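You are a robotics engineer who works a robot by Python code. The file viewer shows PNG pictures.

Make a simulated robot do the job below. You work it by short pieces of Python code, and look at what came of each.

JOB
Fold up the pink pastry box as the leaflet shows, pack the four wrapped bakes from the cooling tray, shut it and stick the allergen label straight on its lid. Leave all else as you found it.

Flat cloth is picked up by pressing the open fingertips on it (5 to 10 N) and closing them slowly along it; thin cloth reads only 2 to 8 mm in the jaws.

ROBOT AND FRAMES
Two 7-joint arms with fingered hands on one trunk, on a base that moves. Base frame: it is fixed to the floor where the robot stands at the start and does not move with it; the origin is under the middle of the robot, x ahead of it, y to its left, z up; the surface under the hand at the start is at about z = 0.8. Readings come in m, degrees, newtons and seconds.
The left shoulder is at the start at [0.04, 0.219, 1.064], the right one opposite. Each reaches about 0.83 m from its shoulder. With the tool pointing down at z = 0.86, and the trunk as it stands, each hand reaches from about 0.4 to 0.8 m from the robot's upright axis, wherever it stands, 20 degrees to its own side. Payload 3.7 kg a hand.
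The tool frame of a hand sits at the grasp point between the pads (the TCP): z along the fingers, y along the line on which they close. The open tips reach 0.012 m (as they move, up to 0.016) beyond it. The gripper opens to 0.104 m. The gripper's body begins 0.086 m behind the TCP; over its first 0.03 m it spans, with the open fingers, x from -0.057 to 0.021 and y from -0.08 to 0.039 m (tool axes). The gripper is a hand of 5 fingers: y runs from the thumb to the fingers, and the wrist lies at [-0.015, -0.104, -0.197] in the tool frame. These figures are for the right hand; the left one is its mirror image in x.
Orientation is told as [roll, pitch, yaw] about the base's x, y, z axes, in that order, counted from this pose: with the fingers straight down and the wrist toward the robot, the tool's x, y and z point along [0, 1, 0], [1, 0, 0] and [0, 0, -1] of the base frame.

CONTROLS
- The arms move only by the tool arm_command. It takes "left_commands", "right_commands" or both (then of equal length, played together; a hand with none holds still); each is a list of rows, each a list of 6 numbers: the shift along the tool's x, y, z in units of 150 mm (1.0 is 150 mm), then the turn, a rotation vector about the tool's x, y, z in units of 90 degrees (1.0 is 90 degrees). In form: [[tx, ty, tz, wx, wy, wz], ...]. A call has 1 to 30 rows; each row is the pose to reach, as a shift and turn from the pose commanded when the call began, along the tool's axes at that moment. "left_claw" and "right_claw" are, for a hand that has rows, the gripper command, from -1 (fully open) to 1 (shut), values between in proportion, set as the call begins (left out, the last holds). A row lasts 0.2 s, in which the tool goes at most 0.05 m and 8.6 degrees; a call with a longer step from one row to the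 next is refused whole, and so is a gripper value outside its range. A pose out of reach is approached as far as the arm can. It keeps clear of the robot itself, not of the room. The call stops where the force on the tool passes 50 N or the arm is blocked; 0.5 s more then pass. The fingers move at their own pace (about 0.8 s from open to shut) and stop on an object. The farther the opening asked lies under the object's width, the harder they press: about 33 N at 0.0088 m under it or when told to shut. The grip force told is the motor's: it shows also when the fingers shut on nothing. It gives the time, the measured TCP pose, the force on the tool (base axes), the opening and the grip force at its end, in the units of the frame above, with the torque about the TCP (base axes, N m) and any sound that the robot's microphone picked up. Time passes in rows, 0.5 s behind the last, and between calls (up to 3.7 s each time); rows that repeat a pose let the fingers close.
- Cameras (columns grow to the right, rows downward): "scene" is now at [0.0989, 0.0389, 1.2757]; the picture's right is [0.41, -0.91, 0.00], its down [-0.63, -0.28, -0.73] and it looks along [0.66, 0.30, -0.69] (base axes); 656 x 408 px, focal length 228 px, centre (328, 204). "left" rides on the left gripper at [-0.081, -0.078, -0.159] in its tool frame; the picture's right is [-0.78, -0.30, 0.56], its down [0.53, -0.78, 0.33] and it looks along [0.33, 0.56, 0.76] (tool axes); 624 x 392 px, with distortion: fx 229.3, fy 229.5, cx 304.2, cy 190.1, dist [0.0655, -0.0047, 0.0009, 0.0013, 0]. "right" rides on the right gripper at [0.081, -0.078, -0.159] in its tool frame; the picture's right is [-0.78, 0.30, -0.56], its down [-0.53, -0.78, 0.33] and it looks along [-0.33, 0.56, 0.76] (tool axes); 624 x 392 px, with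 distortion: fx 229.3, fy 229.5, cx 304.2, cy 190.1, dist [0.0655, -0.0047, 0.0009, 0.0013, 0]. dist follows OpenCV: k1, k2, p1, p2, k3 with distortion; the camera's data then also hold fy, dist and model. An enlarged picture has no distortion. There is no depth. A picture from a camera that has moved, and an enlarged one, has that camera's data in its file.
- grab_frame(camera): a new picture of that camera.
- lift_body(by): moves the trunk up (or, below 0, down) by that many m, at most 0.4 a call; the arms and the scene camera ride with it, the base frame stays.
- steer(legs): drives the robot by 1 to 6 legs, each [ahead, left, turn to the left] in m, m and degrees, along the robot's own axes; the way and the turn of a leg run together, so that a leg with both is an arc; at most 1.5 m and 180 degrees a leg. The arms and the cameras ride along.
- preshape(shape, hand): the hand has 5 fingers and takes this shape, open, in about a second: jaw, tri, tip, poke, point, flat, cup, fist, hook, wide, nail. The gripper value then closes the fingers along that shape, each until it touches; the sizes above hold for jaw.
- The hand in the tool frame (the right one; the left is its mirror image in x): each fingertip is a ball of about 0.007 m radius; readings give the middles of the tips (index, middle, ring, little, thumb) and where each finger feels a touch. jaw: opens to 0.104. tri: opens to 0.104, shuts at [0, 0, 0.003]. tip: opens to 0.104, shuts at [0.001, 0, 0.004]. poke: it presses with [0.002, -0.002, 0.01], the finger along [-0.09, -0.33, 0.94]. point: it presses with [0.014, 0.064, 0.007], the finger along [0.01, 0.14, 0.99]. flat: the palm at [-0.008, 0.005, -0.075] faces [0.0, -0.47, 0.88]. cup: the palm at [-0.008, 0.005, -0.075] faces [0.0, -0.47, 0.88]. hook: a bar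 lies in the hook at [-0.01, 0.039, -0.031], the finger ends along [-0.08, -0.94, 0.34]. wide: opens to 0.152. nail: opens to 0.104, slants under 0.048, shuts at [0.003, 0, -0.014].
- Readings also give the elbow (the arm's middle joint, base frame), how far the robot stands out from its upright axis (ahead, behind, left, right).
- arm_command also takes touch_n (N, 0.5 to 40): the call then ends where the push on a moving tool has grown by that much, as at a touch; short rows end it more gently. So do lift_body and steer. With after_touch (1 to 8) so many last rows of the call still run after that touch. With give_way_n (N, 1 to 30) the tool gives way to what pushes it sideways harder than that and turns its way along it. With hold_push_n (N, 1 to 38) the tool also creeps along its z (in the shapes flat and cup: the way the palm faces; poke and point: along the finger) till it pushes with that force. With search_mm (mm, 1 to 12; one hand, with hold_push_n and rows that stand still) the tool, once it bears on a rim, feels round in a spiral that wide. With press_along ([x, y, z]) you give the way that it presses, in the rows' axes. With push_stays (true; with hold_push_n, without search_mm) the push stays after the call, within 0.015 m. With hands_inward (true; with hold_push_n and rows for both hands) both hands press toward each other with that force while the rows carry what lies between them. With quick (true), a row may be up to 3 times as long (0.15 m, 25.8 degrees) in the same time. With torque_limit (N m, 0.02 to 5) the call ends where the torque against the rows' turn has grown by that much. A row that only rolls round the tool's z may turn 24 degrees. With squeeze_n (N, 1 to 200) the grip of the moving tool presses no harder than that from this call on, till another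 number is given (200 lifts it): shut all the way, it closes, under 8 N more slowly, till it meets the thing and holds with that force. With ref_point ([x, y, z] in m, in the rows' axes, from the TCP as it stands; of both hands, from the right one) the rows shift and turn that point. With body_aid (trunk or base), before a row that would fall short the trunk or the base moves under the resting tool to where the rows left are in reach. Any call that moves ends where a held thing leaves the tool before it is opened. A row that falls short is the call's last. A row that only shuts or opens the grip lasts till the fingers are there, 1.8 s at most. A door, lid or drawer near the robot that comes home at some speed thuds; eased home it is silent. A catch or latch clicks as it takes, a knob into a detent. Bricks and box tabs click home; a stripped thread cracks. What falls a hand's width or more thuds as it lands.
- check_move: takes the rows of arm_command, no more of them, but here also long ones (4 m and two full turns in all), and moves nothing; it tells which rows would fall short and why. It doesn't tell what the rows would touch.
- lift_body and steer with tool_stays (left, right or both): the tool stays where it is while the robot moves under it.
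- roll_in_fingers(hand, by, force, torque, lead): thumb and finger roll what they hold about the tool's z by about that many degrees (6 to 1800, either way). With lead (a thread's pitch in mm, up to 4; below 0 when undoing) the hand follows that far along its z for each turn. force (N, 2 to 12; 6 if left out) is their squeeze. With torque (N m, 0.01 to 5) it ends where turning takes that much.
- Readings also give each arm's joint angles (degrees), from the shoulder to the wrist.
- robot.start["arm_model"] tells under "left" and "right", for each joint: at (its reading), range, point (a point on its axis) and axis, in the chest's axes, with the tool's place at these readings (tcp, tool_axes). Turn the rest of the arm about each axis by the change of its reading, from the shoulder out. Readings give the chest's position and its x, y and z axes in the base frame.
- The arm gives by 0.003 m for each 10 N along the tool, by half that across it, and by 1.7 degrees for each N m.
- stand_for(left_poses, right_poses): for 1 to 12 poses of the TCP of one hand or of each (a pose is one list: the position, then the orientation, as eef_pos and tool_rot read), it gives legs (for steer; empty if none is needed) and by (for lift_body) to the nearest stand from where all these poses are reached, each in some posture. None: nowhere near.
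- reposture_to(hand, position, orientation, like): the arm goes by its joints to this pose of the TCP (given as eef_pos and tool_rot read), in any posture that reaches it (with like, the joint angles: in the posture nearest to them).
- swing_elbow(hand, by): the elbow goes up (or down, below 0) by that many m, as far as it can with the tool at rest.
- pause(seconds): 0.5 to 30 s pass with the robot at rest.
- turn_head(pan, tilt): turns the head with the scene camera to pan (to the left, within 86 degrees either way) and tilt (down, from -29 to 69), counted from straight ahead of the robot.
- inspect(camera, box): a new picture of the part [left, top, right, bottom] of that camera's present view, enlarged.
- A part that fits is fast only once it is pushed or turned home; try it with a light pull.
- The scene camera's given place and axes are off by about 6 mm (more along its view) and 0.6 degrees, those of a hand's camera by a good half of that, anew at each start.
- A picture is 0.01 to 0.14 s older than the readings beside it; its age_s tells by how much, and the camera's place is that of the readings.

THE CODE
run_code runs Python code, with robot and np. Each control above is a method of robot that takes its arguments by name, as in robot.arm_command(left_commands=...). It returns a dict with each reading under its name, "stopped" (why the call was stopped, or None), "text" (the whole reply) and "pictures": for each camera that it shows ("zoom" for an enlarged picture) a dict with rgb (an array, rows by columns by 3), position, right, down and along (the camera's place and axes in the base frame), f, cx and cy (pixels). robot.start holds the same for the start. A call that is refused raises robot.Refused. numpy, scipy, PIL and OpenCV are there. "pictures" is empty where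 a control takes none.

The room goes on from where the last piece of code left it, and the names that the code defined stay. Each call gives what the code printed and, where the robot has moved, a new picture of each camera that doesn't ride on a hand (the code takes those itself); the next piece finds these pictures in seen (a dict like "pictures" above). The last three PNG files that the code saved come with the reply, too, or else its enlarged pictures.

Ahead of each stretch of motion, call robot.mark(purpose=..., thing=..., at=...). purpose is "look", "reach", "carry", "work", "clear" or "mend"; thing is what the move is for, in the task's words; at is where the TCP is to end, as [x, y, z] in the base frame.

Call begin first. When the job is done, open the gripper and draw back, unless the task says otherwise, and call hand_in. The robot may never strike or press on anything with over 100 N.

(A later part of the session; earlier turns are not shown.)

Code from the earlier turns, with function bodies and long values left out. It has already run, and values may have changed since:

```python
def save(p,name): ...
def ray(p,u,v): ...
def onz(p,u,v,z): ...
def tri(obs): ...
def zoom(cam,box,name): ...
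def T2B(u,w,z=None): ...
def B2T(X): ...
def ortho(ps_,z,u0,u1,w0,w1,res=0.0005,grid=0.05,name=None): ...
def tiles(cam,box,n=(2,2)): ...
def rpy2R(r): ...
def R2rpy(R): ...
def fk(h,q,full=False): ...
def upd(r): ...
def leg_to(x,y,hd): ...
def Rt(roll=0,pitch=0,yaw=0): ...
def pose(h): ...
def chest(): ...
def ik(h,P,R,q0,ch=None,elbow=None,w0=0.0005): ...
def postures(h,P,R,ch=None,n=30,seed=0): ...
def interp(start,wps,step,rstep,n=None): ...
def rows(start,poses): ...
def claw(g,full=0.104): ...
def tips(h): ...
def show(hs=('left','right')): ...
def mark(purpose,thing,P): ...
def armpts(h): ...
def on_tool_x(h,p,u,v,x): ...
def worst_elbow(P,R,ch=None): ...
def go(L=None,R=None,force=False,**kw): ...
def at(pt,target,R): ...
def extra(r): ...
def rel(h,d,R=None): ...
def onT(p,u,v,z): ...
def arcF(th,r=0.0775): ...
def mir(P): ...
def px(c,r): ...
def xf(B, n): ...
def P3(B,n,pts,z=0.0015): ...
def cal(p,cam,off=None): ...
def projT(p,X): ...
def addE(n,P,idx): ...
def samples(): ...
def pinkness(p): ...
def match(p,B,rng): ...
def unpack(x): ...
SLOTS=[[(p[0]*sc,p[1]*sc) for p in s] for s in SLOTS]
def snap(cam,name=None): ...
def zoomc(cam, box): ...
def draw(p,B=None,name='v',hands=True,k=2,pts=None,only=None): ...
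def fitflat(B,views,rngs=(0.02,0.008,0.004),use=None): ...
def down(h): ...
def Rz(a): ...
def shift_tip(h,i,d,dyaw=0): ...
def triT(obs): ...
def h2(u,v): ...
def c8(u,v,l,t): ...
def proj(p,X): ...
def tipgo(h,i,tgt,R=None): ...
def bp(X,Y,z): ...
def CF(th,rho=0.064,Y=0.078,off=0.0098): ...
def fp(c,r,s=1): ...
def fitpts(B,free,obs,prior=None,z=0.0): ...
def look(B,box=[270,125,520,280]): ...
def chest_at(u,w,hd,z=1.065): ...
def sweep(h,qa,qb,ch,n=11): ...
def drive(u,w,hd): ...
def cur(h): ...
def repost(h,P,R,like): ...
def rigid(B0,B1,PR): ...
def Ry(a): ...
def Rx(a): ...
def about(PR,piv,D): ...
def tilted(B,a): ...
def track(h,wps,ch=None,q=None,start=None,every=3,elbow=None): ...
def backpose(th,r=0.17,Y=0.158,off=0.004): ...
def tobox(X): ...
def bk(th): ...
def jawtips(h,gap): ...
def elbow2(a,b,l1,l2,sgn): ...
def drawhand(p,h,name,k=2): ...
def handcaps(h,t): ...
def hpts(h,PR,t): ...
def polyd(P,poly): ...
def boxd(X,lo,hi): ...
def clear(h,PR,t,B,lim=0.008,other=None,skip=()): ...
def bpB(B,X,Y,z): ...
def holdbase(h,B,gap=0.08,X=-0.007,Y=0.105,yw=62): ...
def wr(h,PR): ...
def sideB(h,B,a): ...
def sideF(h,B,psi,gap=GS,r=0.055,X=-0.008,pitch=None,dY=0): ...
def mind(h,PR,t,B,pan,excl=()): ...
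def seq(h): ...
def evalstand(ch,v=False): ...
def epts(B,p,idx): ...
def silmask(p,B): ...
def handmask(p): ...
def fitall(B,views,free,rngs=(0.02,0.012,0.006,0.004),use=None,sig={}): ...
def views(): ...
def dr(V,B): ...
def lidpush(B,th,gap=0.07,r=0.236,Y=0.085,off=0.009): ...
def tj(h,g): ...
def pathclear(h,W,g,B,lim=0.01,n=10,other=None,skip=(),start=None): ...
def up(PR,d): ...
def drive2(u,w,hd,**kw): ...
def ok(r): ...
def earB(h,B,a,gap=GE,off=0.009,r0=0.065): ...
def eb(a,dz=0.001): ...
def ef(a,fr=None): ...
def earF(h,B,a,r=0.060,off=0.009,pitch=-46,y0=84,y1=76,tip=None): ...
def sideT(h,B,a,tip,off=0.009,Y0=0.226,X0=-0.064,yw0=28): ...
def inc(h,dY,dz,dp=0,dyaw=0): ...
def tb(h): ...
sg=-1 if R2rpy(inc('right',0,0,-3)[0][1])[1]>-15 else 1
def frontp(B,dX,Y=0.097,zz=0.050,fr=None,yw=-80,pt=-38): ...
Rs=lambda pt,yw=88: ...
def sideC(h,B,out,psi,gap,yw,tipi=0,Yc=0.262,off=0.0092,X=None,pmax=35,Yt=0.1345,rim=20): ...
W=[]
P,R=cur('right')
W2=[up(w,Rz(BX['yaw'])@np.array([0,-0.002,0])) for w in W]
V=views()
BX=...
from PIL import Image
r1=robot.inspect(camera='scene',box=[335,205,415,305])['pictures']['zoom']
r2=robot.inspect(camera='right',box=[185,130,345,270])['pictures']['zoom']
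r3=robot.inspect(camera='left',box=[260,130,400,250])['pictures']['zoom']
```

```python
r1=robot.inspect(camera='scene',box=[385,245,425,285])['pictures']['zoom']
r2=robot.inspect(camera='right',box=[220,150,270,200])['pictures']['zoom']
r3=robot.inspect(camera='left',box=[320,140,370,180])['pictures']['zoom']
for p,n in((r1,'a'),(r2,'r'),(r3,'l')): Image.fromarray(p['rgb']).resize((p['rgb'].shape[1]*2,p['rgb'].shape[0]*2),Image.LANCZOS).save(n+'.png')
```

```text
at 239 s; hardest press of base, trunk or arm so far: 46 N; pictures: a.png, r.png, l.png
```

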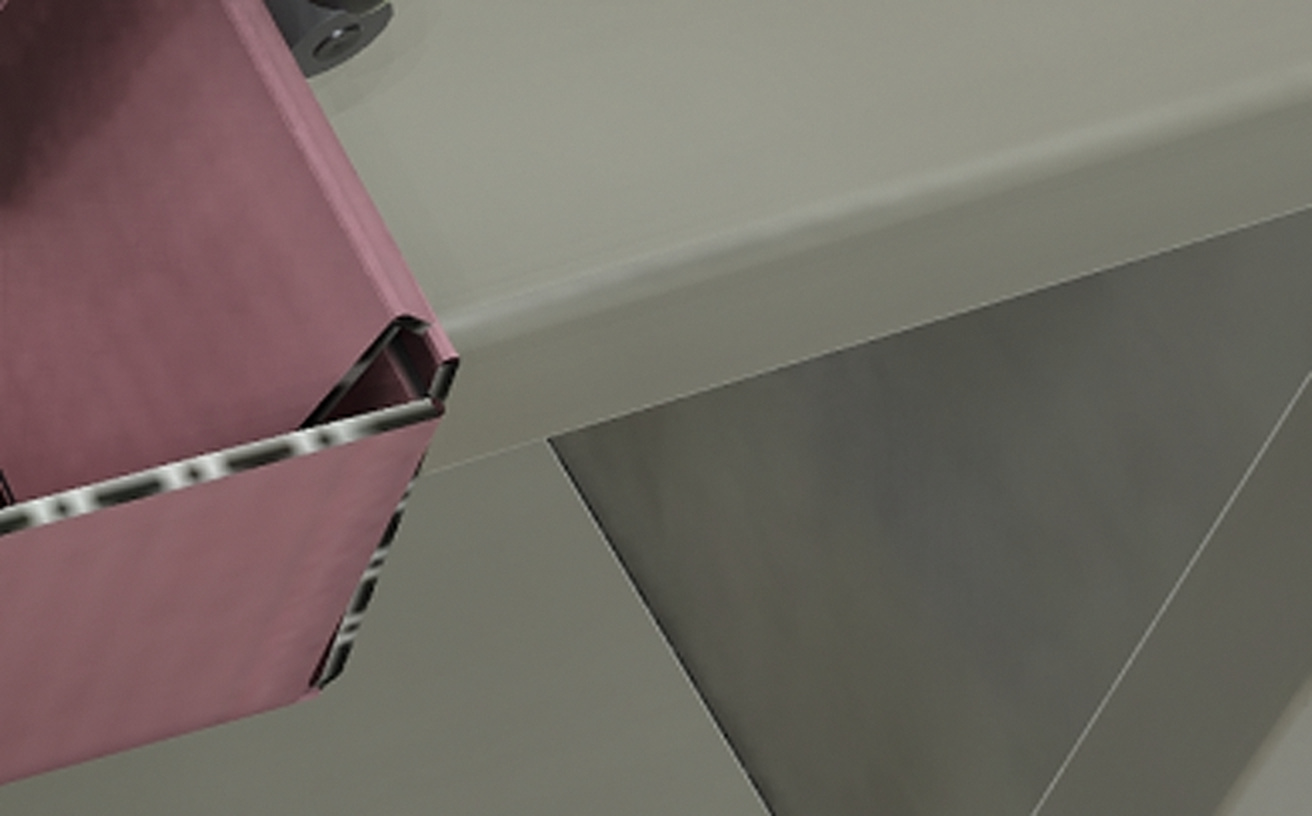

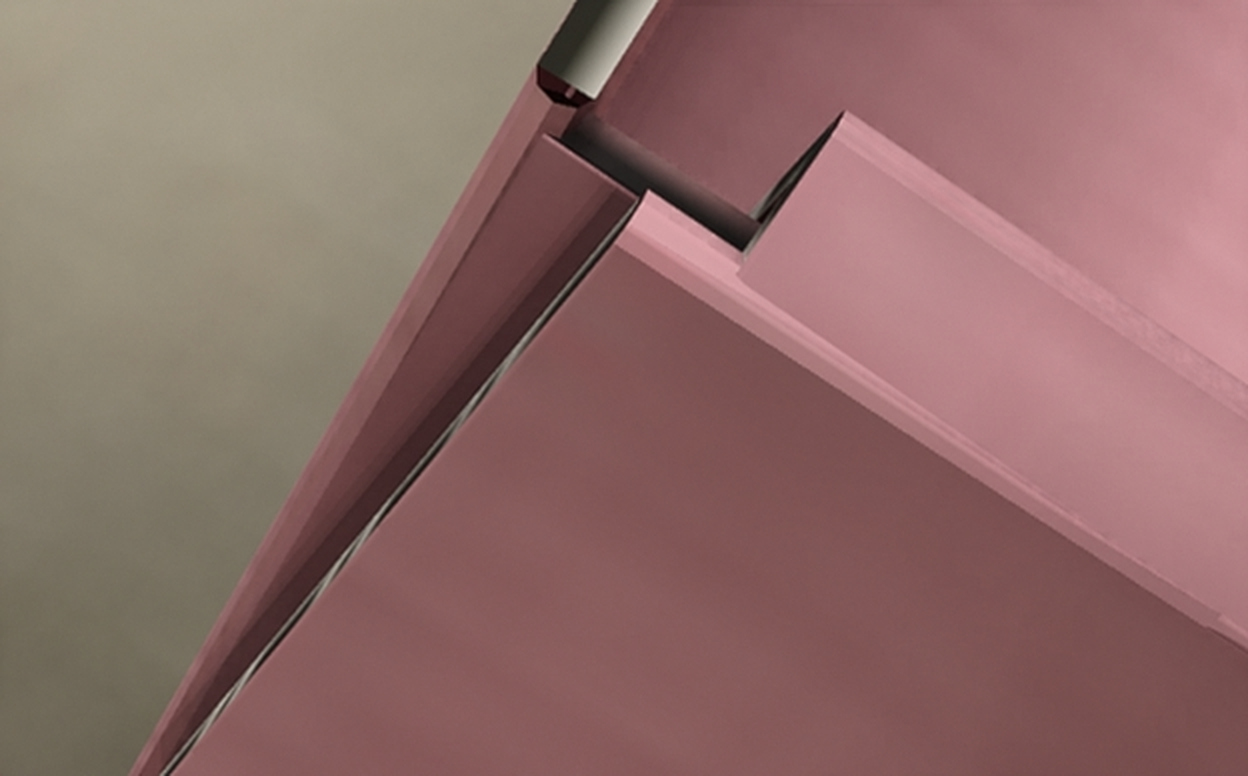

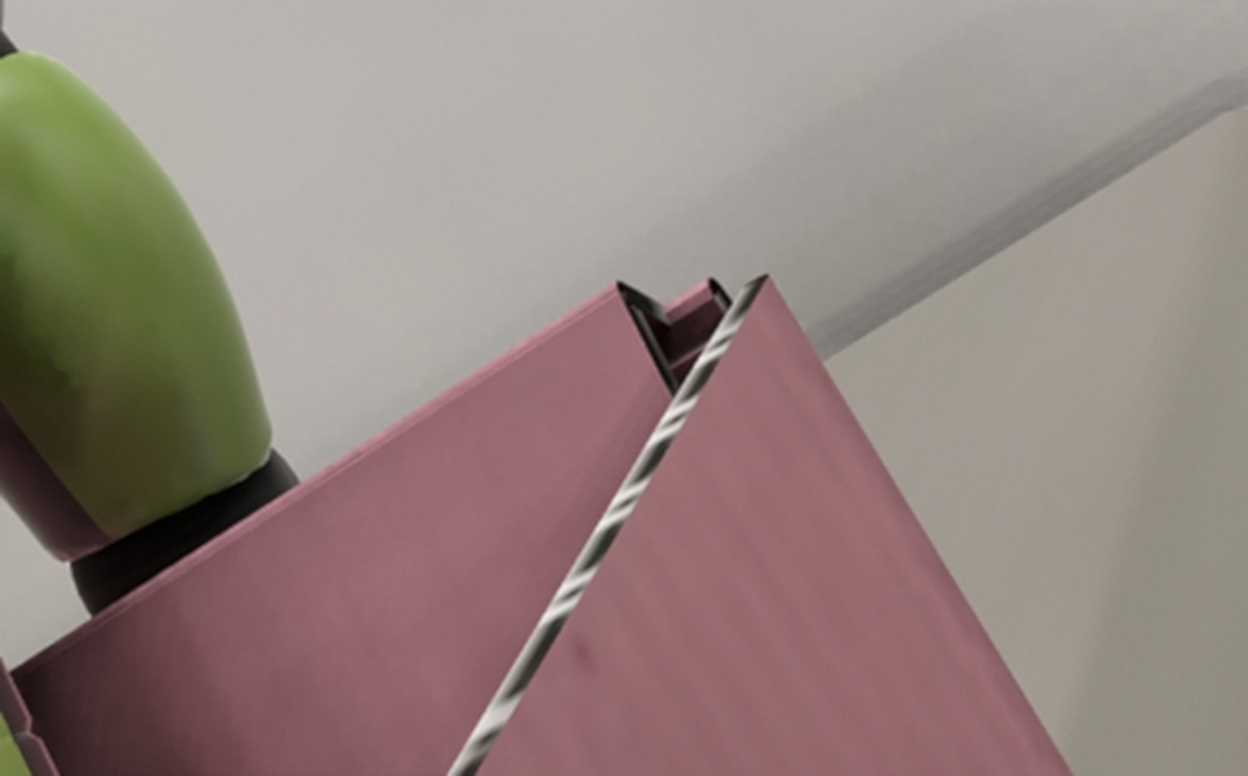

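```python
mark('work','right inner panel of the box',inc('right',0.011,-0.010,5*sg)[0][0])
r=go(R=inc('right',0.011,-0.010,5*sg),rg=0,step=0.003,rstep=3,squeeze_n=16,hold=2)
tb('right')
V=views(); dr(V,BX)
```

```text
stopped: None {'left_mean force': [0.23, 0.06, -0.14], 'right_mean force': [-1.1, 2.44, 5.92], 'right_touch': [[0.0058, 0.0076, 0.0034], [-0.0118, 0.008, 0.0024], None, [-0.0424, 0.0081, -0.0118], [0.0014, -0.0011, 0.0011]]}
right P [0.4061 0.0525 0.8306] rpy [-0.1 -1.  88.4] F [-0.1  2.4  5.8] T [ 0.01 -0.    0.03] gap 0.0149 ff 15.3 el [ 0.14 -0.15  0.97] q [ 41  43 -39  95  91 -86 -63]
[[-0.0166, -0.1048, 0.0263], [0.0012, -0.1042, 0.0265], [0.0185, -0.0969, 0.0304], [0.0312, -0.1037, 0.0416], [-0.0113, -0.1233, 0.029]]
at 241 s; hardest press of base, trunk or arm so far: 46 N; pictures: scene, a.png, l.png, r.png
```

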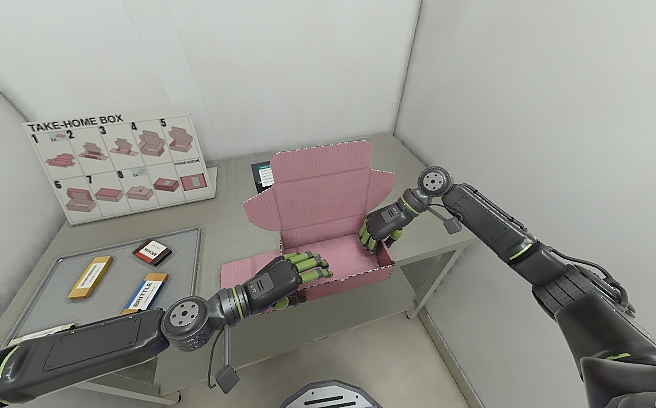

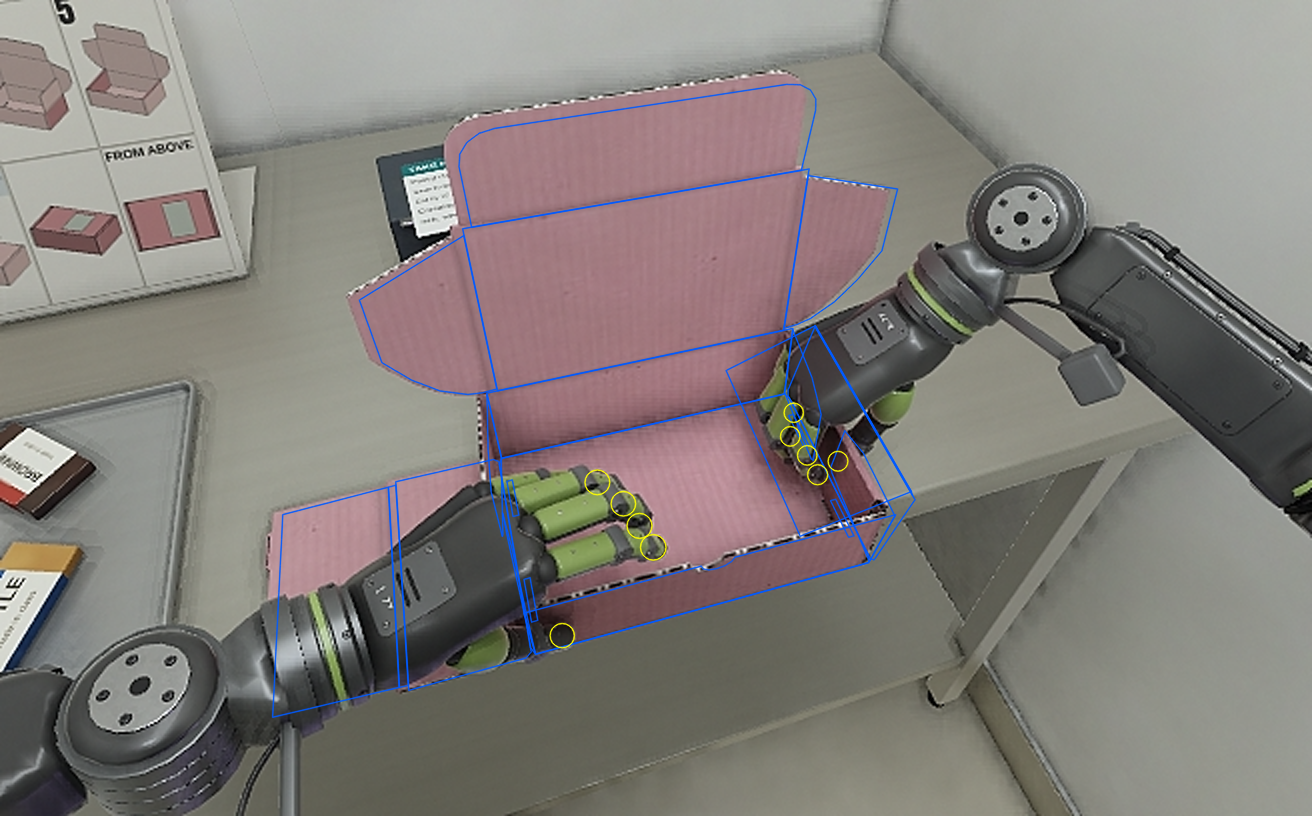

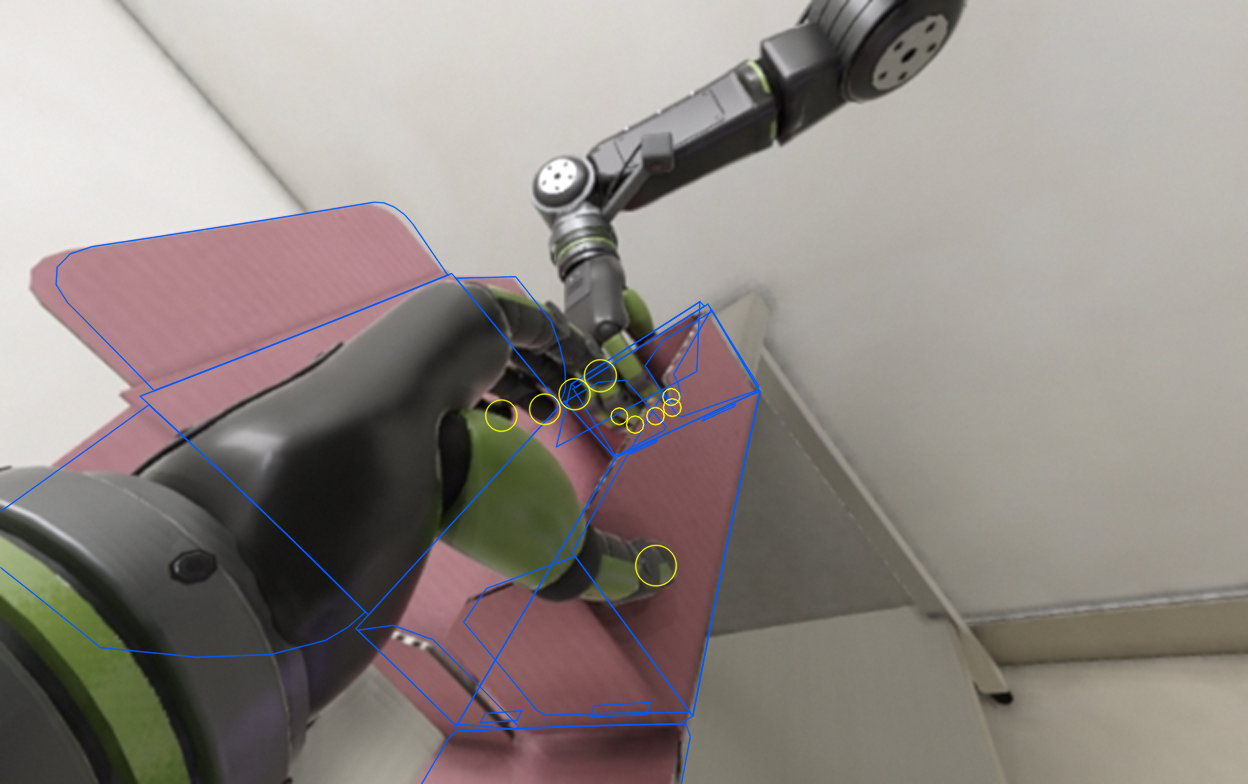

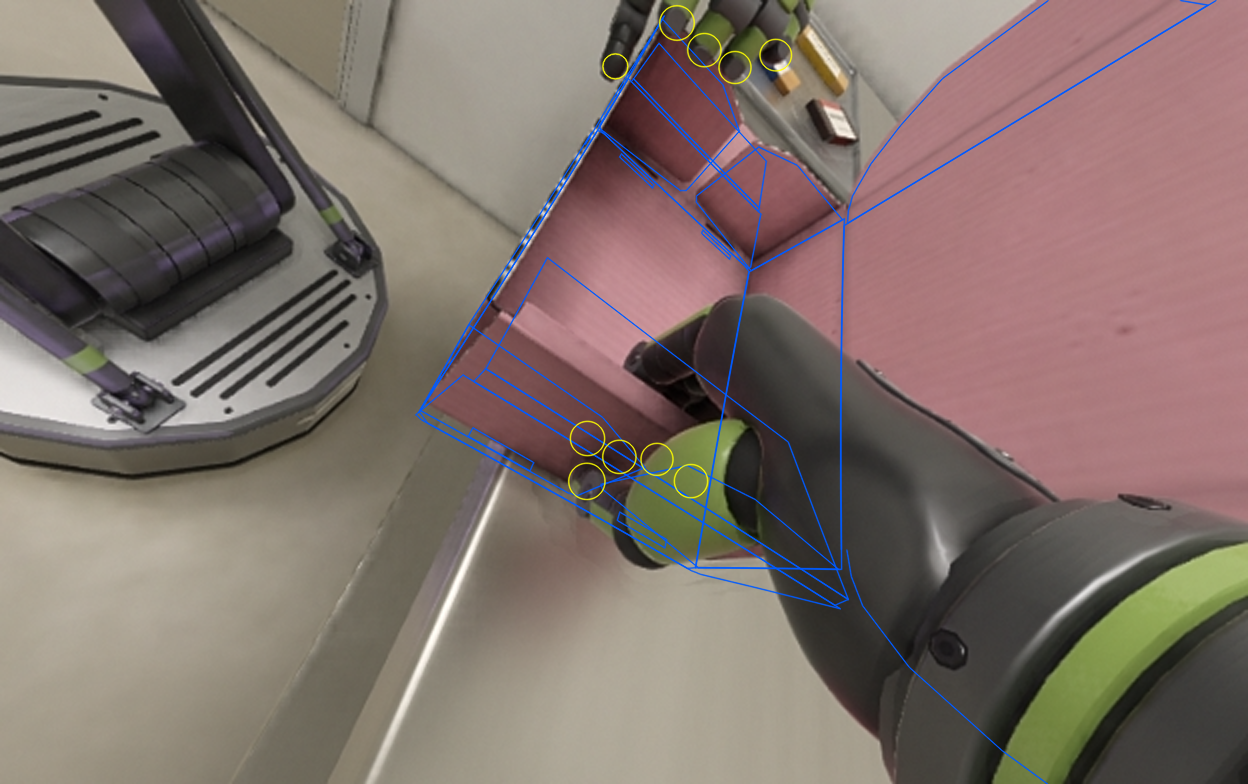

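```python
BX['tuck']=0; BX['flapR']=0
BX=fitall(BX,V,['u','w','yaw','front','back','lid','flapL'],use=['base','front','back','lid','flapL','flapR','innL','outL'])
tb('right'); print(r['text'][:1500])
r1=robot.inspect(camera='scene',box=[355,225,405,285])['pictures']['zoom']
r2=robot.inspect(camera='right',box=[225,130,295,190])['pictures']['zoom']
r3=robot.inspect(camera='left',box=[280,140,370,240])['pictures']['zoom']
for p,n in((r1,'a'),(r2,'r'),(r3,'l')): Image.fromarray(p['rgb']).resize((p['rgb'].shape[1]*2,p['rgb'].shape[0]*2),Image.LANCZOS).save(n+'.png')
```

```text
{'u': 0.4202, 'w': 0.1764, 'yaw': -1.5, 'front': 85.2, 'back': 86.7, 'lid': 2.2, 'flapL': 11.9} res 0.6 mm {'base': 81, 'front': 98, 'back': 10, 'lid': 1, 'flapL': 43, 'outL': 24, 'innL': 16, 'flapR': 25}
[[-0.0175, -0.1115, 0.0263], [0.0003, -0.1109, 0.0265], [0.0175, -0.1036, 0.0304], [0.0303, -0.1103, 0.0416], [-0.0122, -0.13, 0.029]]
clock: 241.2
left_eef_pos: [0.2471, 0.3347, 0.882]
left_tool_rot: [-0.3, -44.2, -58.8]
left_contact_force: [0.3, 0.0, -0.4]
left_mean force: [0.23, 0.06, -0.14]
left_wrist_torque: [0.01, -0.01, 0.03]
left_finger_gap: 0.0716
left_finger_force: 0.0
left_shape: jaw
left_fingertips: [[-0.0054, 0.0424, 0.0037], [0.0109, 0.0423, 0.0039], [0.0275, 0.0429, 0.0009], [0.0425, 0.0437, -0.0134], [-0.0001, -0.0434, 0.0032]]
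left_joint angles: [45.4, 56.2, -85.9, 130.5, 141.6, 9.7, -90.5]
left_elbow: [0.0302, 0.7877, 1.0063]
right_eef_pos: [0.3718, 0.1715, 0.8306]
right_tool_rot: [-0.1, -1.0, 105.8]
right_contact_force: [-0.8, 2.3, 5.8]
right_mean force: [-1.1, 2.44, 5.92]
right_wrist_torque: [0.01, 0.0, 0.03]
right_finger_gap: 0.0149
right_finger_force: 15.3
right_shape: jaw
right_fingertips: [[0.0066, 0.0126, 0.003], [-0.0112, 0.0133, 0.0029], [-0.0284, 0.0207, -0.0009], [-0.0412, 0.0142, -0.0122], [0.0013, -0.0058, 0.0]]
right_touch: [[0.0058, 0.0076, 0.0034], [-0.0118, 0.008, 0.0024], -, [-0.0424, 0.0081, -0.0118], [0.0014, -0.0011, 0.0011]]
right_joint angles: [40.9, 43.4, -39.2, 94.9, 91.3, -86.0, -63.1]
right_elbow: [0.1826, -0.0994, 0.9723]
right joints allow a turn about the tool's z of: [130.0, -130.0]
trunk travel left (down, up): [-0.379, 0.093]
robot x, y, heading: [-0.0814, 0.2927, 8.1]
stands out: [0.515, 0.358, 0.536, 0.507]
chest position: [-0.0805, 0.2949, 1.1406]
chest axes: [[0.9906, 0.1367, -0.0007], [-0.1367, 0.9906, -0.0005], [0.0006, 0.0006, 1.0]]
head pan, tilt: [-
at 241 s; hardest press of base, trunk or arm so far: 46 N; pictures: a.png, r.png, l.png
```

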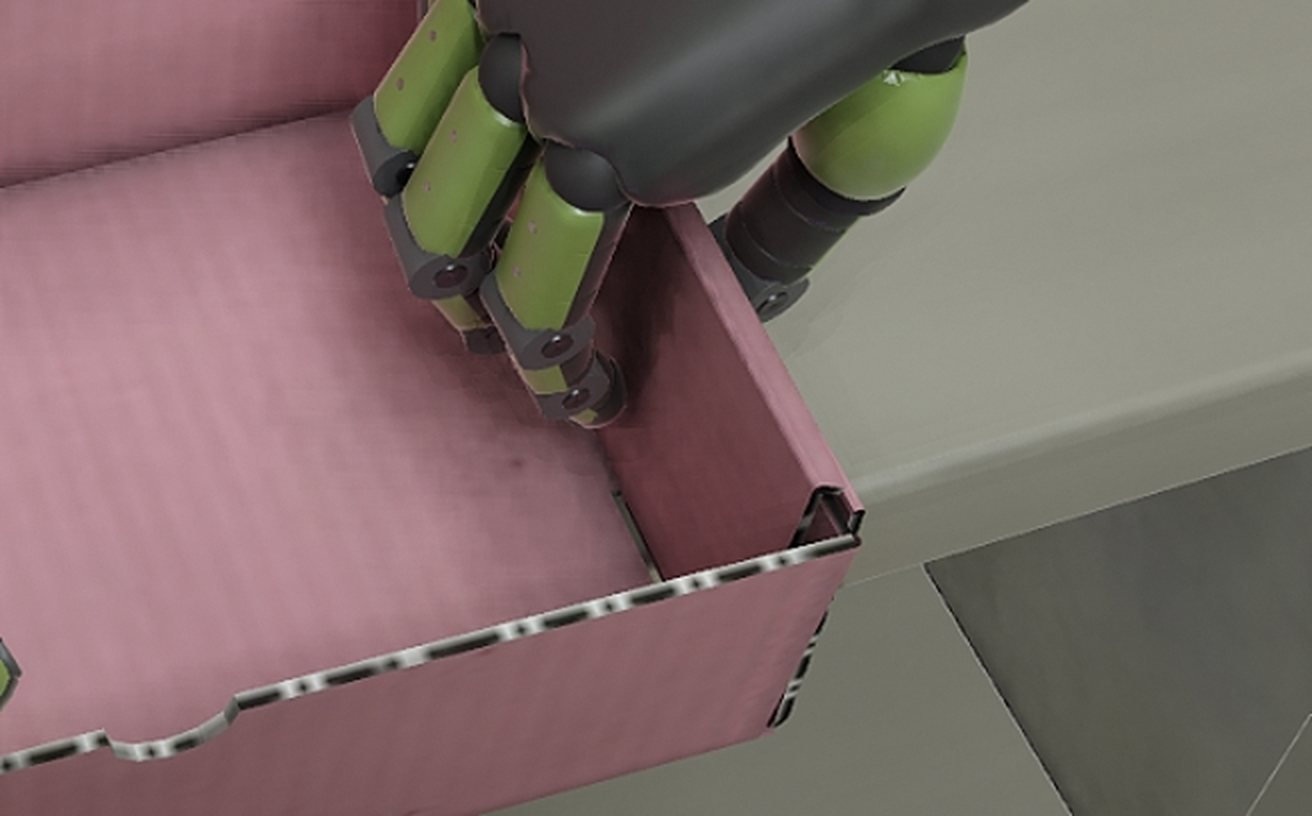

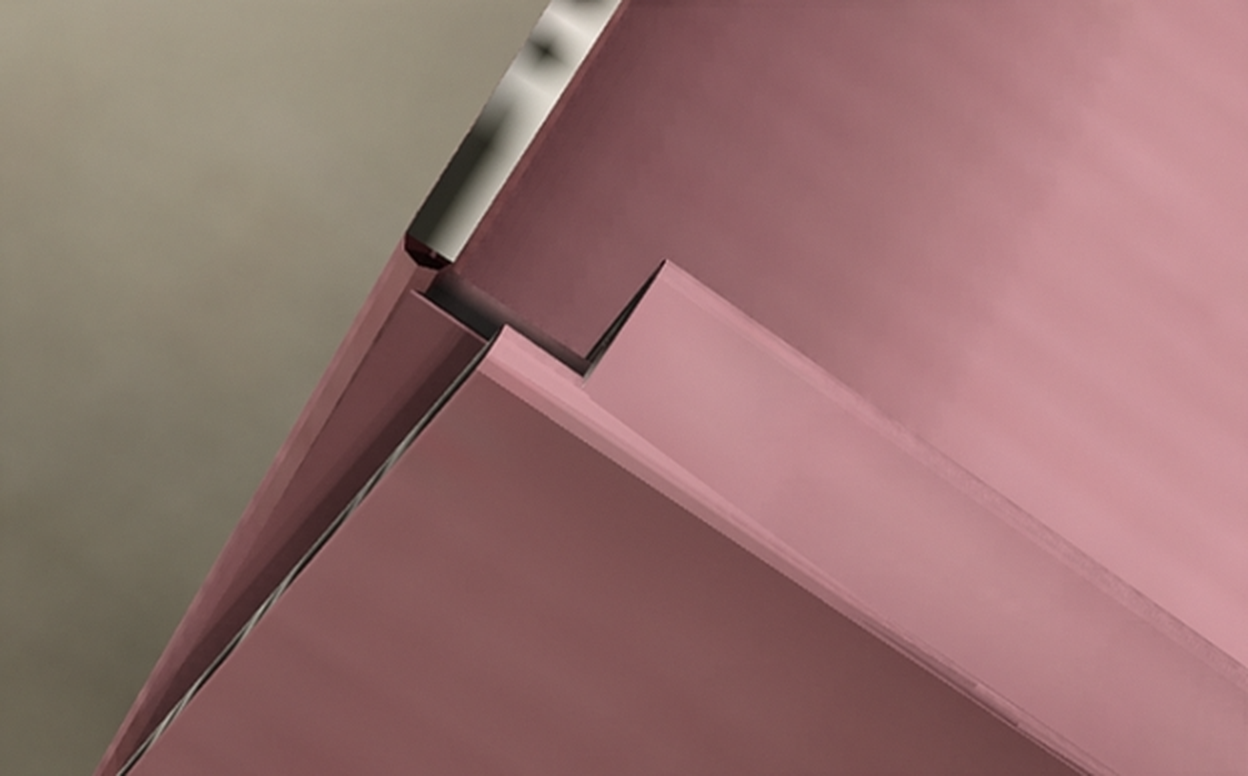

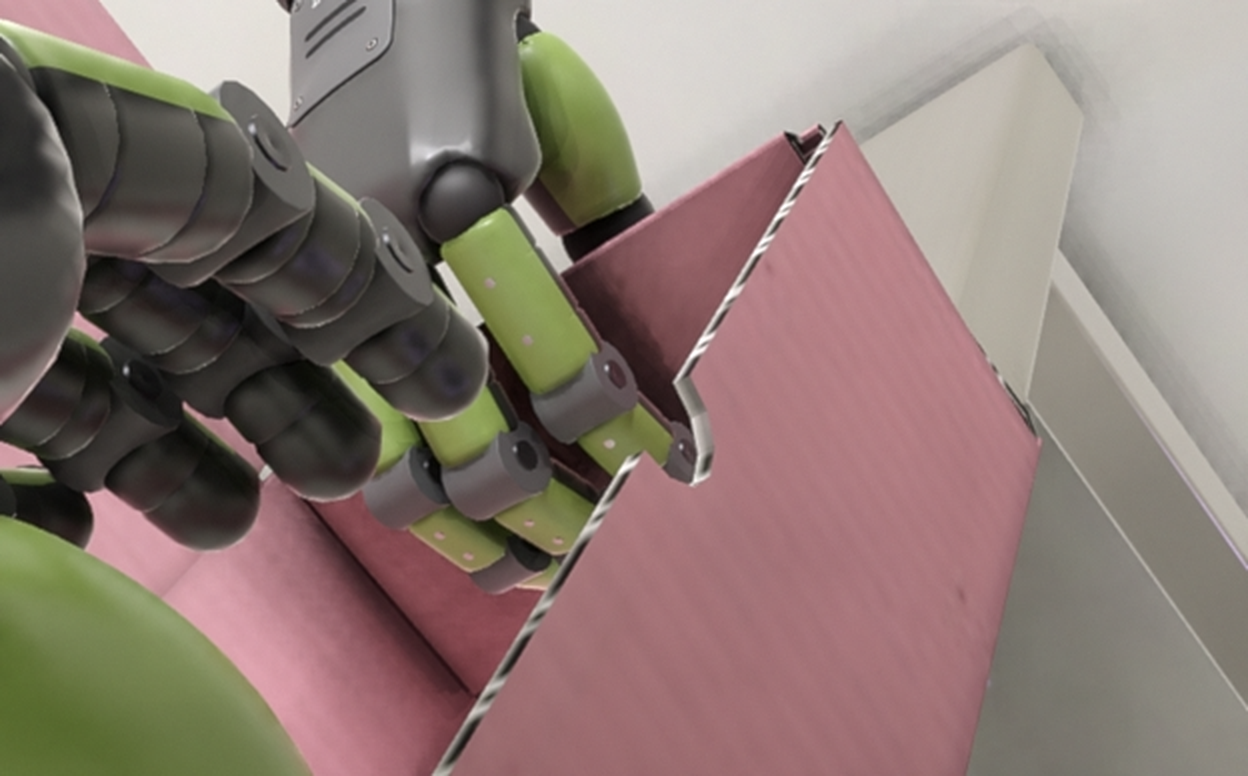

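```python
P,R=cur('right'); print(P, pose('right')[0])
mark('work','right inner panel tabs into their slots',P+[0,0,-0.008])
r=go(R=rel('right',[0,0,-0.008]),step=0.002,hold=2)
tb('right'); print([l for l in r['text'].split('\n') if 'sound' in l.lower() or 'click' in l.lower()])
r1=robot.inspect(camera='scene',box=[355,225,405,285])['pictures']['zoom']
r2=robot.inspect(camera='right',box=[225,120,295,180])['pictures']['zoom']
for p,n in((r1,'a'),(r2,'r')): Image.fromarray(p['rgb']).resize((p['rgb'].shape[1]*2,p['rgb'].shape[0]*2),Image.LANCZOS).save(n+'.png')
```

```text
[0.4061 0.0521 0.8289] [0.4061 0.0525 0.8306]
stopped: None {'left_mean force': [0.1, -0.09, -0.24], 'right_mean force': [-0.5, 3.26, 16.77], 'right_touch': [[0.0062, 0.0082, 0.0016], [-0.0095, 0.0075, 0.0016], None, [-0.0423, 0.0077, -0.0116], [0.0008, -0.0019, 0.0007]]}
right P [0.4065 0.0536 0.8278] rpy [-0.5 -1.4 88.4] F [ 0.5  3.5 17. ] T [ 0.08 -0.   -0.01] gap 0.015 ff 16.1 el [ 0.14 -0.15  0.97] q [ 40  43 -39  95  91 -85 -64]
[[-0.0164, -0.1112, 0.0233], [0.0002, -0.1098, 0.0244], [0.018, -0.1025, 0.028], [0.0306, -0.1093, 0.0392], [-0.0124, -0.1291, 0.0249]]
[]
at 243 s; hardest press of base, trunk or arm so far: 46 N; pictures: scene, a.png, r.png
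```

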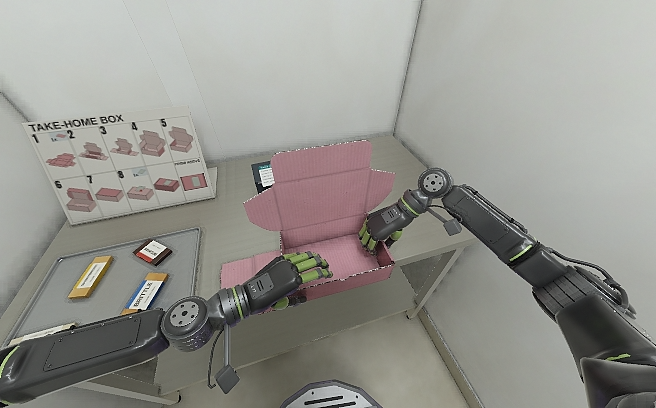

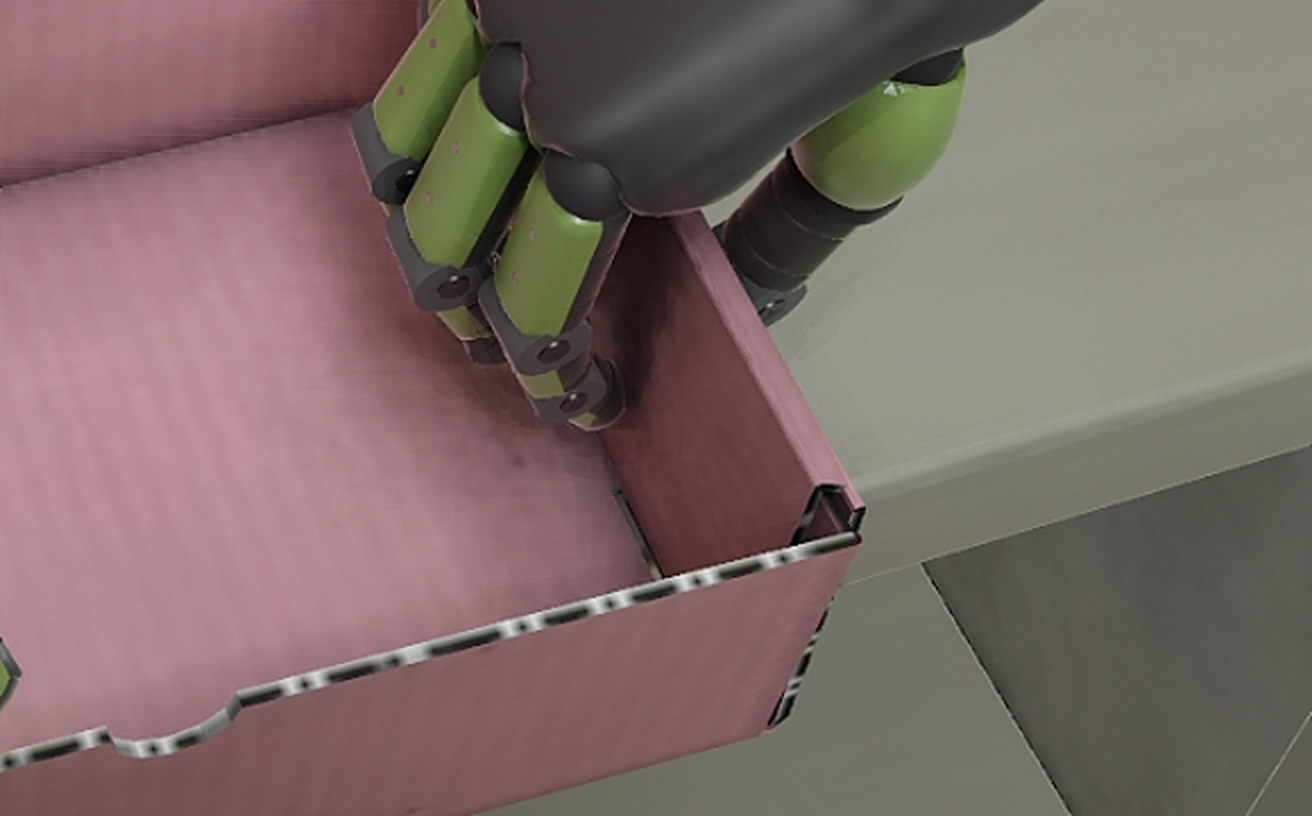

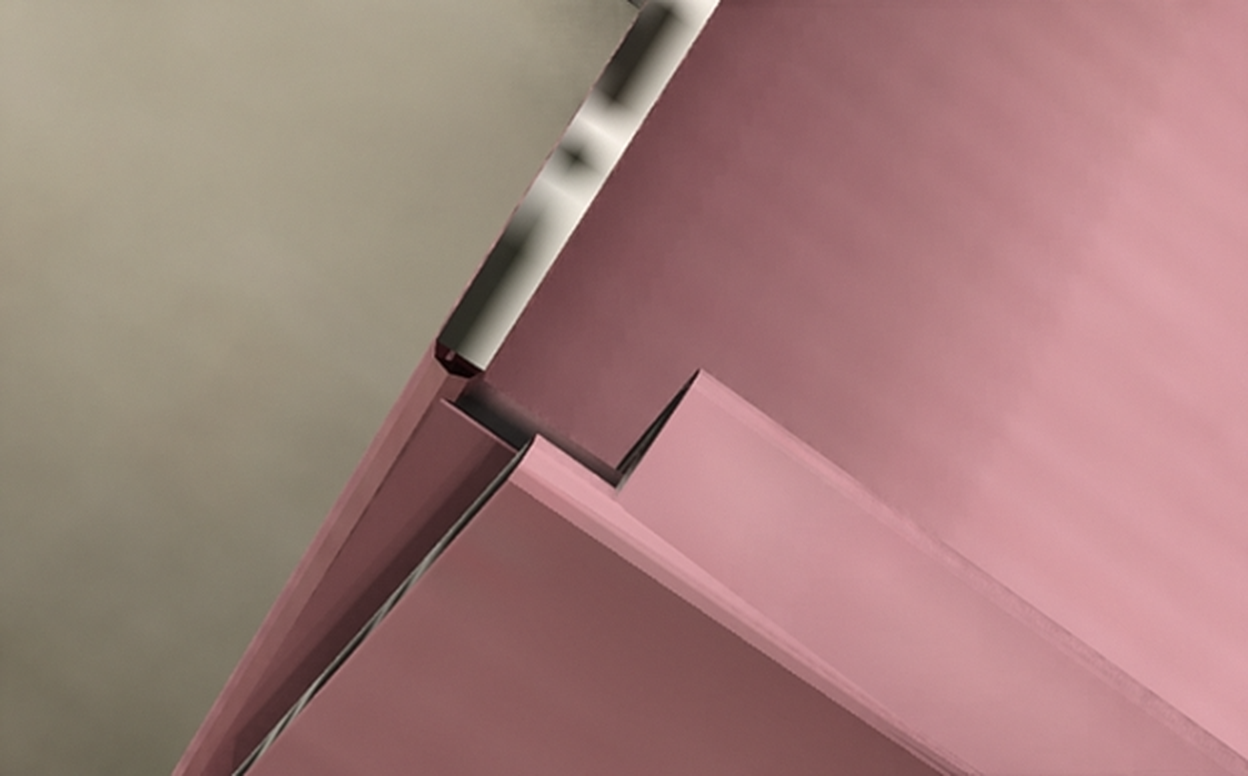

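```python
def lp(p,B,n,pt,z): return projT(p,P3(B,n,pt,z))[0]*2
for c1 in (40,50,60,70,80,90):
    b=dict(BX,outR=90,rimR=c1,innR=180-c1)
    s=''
    for p in (r2,r1):
        o=lp(p,b,'outR',(-0.0802,-0.2033),-0.0008)
        s+=' | '+str(np.round(o))+str(np.round(lp(p,b,'rimR',(-0.0771,-0.2033),-0.001)-o))+str(np.round(lp(p,b,'rimR',(-0.0768,-0.2095),-0.001)-o))+' front '+str(np.round(lp(p,b,'front',(-0.1565,-0.1208),0)-o))
    print(c1,s)
print(r1['f'],r2['f'])
b=dict(BX,outR=90,rimR=60,innR=120)
im=Image.fromarray(r1['rgb']).crop((270,210,370,310)).resize((1000,1000),Image.BICUBIC); im.save('a.png')
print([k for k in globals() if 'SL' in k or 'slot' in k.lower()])
```

```text
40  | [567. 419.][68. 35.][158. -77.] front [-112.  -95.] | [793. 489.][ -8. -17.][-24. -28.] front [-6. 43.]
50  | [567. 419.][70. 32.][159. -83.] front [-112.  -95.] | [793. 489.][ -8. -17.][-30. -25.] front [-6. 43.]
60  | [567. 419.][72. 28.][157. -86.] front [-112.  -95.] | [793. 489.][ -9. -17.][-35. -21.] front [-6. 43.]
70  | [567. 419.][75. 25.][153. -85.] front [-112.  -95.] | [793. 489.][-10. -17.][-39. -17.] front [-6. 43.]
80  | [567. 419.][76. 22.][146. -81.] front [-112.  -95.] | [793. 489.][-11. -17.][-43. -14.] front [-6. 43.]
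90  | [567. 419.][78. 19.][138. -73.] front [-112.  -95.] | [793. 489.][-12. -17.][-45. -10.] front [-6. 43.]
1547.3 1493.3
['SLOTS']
at 243 s; hardest press of base, trunk or arm so far: 46 N; pictures: a.png
```

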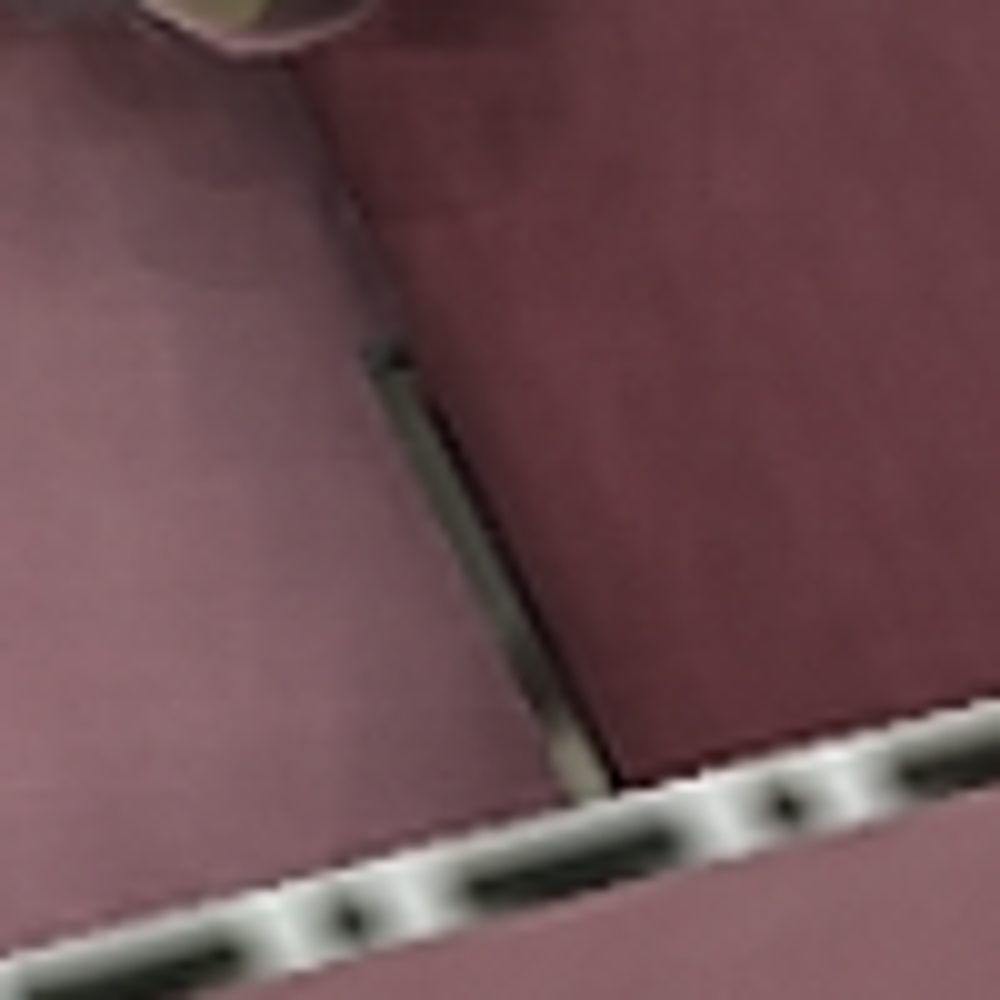

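```python
print(SLOTS)
import os; print(sorted(os.listdir('.')))
r2b=robot.inspect(camera='right',box=[295,55,385,145])['pictures']['zoom']
r1b=robot.inspect(camera='scene',box=[205,250,265,320])['pictures']['zoom']
for p,n in((r1b,'a'),(r2b,'r')): Image.fromarray(p['rgb']).resize((p['rgb'].shape[1]*2,p['rgb'].shape[0]*2),Image.LANCZOS).save(n+'.png')
```

```text
[[(np.float64(0.02575660970590192), np.float64(0.11550848814262168)), (np.float64(0.057457052420858135), np.float64(0.11550848814262168)), (np.float64(0.057457052420858135), np.float64(0.11986729901592817)), (np.float64(0.02575660970590192), np.float64(0.11986729901592817))], [(np.float64(0.02575660970590192), np.float64(-0.11550848814262168)), (np.float64(0.057457052420858135), np.float64(-0.11550848814262168)), (np.float64(0.057457052420858135), np.float64(-0.11986729901592817)), (np.float64(0.02575660970590192), np.float64(-0.11986729901592817))], [(np.float64(-0.02575660970590192), np.float64(0.11550848814262168)), (np.float64(-0.057457052420858135), np.float64(0.11550848814262168)), (np.float64(-0.057457052420858135), np.float64(0.11986729901592817)), (np.float64(-0.02575660970590192), np.float64(0.11986729901592817))], [(np.float64(-0.02575660970590192), np.float64(-0.11550848814262168)), (np.float64(-0.057457052420858135), np.float64(-0.11550848814262168)), (np.float64(-0.057457052420858135), np.float64(-0.11986729901592817)), (np.float64(-0.02575660970590192), np.float64(-0.11986729901592817))]]
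['.link', '.mark', '.new', '.shown', 'a.png', 'b.png', 'c.png', 'l.png', 'now.json', 'o1.png', 'o2.png', 'o3.png', 'pics', 'printed.txt', 'r.png', 's.png', 'z1.png', 'z2.png', 'z3.png']
at 243 s; hardest press of base, trunk or arm so far: 46 N; pictures: a.png, r.png
```

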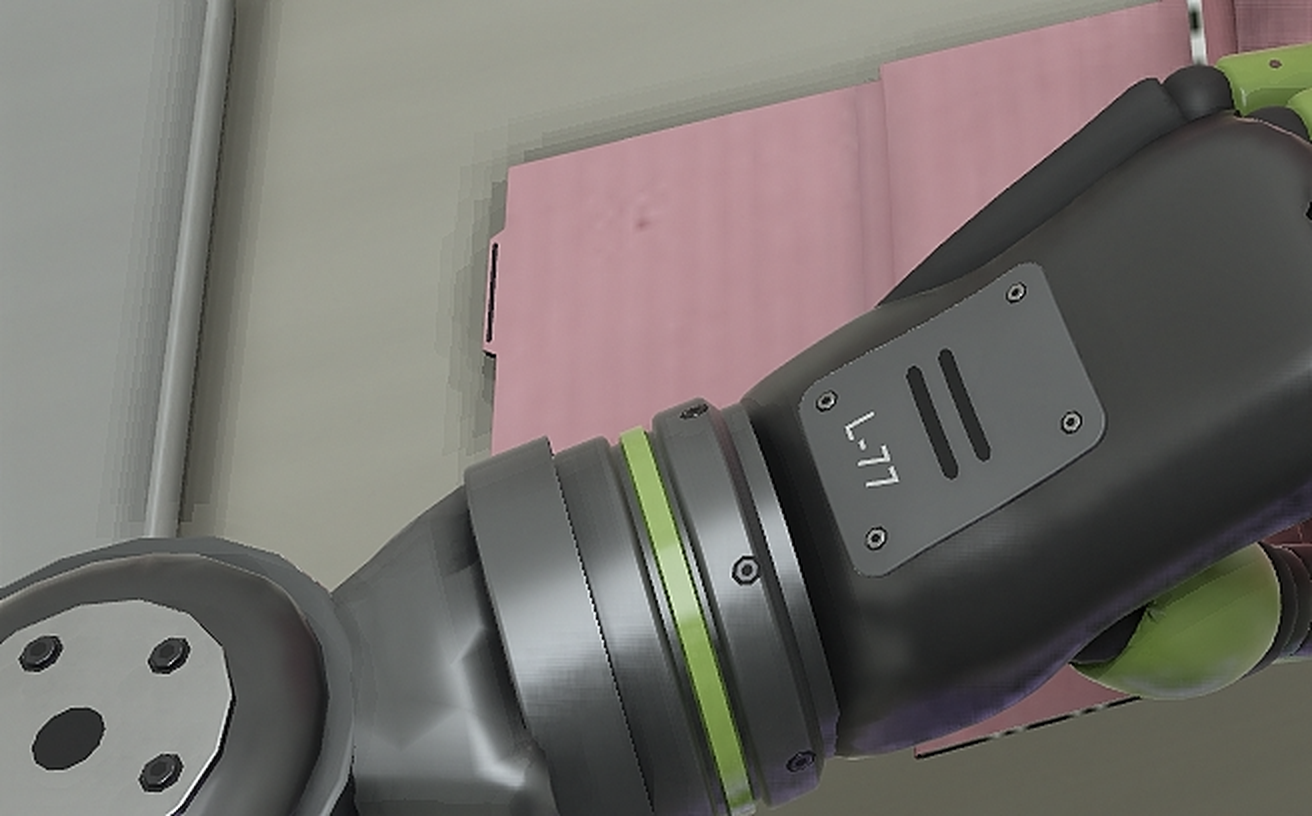

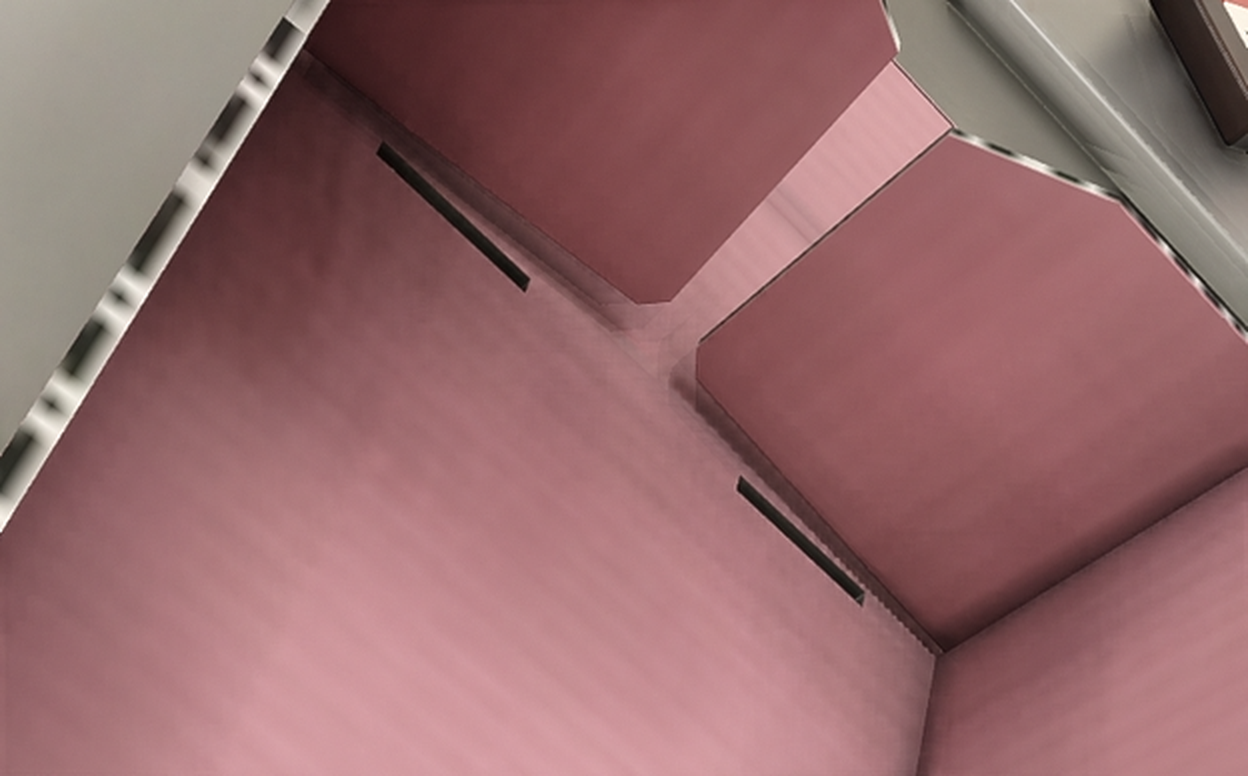

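```python
P,R=pose('right'); pp=np.array([0,0.003,0.002]); c=P+R@pp
R2=Rz(BX['yaw'])@Rt(0,-14,90)
c2=c.copy(); c2[2]=0.8135
PR=at(pp,c2,R2); print(PR[0])
print(clear('right',PR,tj('right',0.008),dict(BX,outR=90,rimR=65,innR=115),lim=0.012,skip=('outR','innR','earFR','earBR')))
mark('work','right rim of the box',PR[0])
r=go(R=[PR],step=0.003,rstep=3,squeeze_n=9,hold=2)
tb('right')
r1=robot.inspect(camera='scene',box=[355,225,405,285])['pictures']['zoom']
r3=robot.inspect(camera='left',box=[280,140,370,240])['pictures']['zoom']
for p,n in((r1,'a'),(r3,'l')): Image.fromarray(p['rgb']).resize((p['rgb'].shape[1]*2,p['rgb'].shape[0]*2),Image.LANCZOS).save(n+'.png')
```

```text
[0.4065 0.0532 0.8147]
little1/rimR:-5 palm/rimR:-4 ring1/rimR:1 thumb2/table:1 index2/base:3 middle2/base:3 index1/rimR:3
stopped: None {'left_mean force': [0.27, 0.4, 0.38], 'right_mean force': [-0.07, 1.55, 10.1], 'right_touch': [[0.005, 0.0071, 0.0024], [-0.0103, 0.0061, 0.0012], None, [-0.0481, 0.0171, -0.0634], [-0.0002, -0.0027, 0.0026]]}
right P [0.4058 0.0495 0.8173] rpy [  0.  -13.2  88.6] F [ 0.4  2.  11.8] T [-0.13 -0.09  0.07] gap 0.0145 ff 9.3 el [ 0.13 -0.15  0.95] q [ 35  43 -34  87 101 -84 -75]
[[-0.0166, -0.1153, 0.0165], [0.0004, -0.1151, 0.0168], [0.0179, -0.1097, 0.0199], [0.0315, -0.1152, 0.0318], [-0.013, -0.1353, 0.013]]
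at 244 s; hardest press of base, trunk or arm so far: 46 N; pictures: scene, a.png, l.png
```

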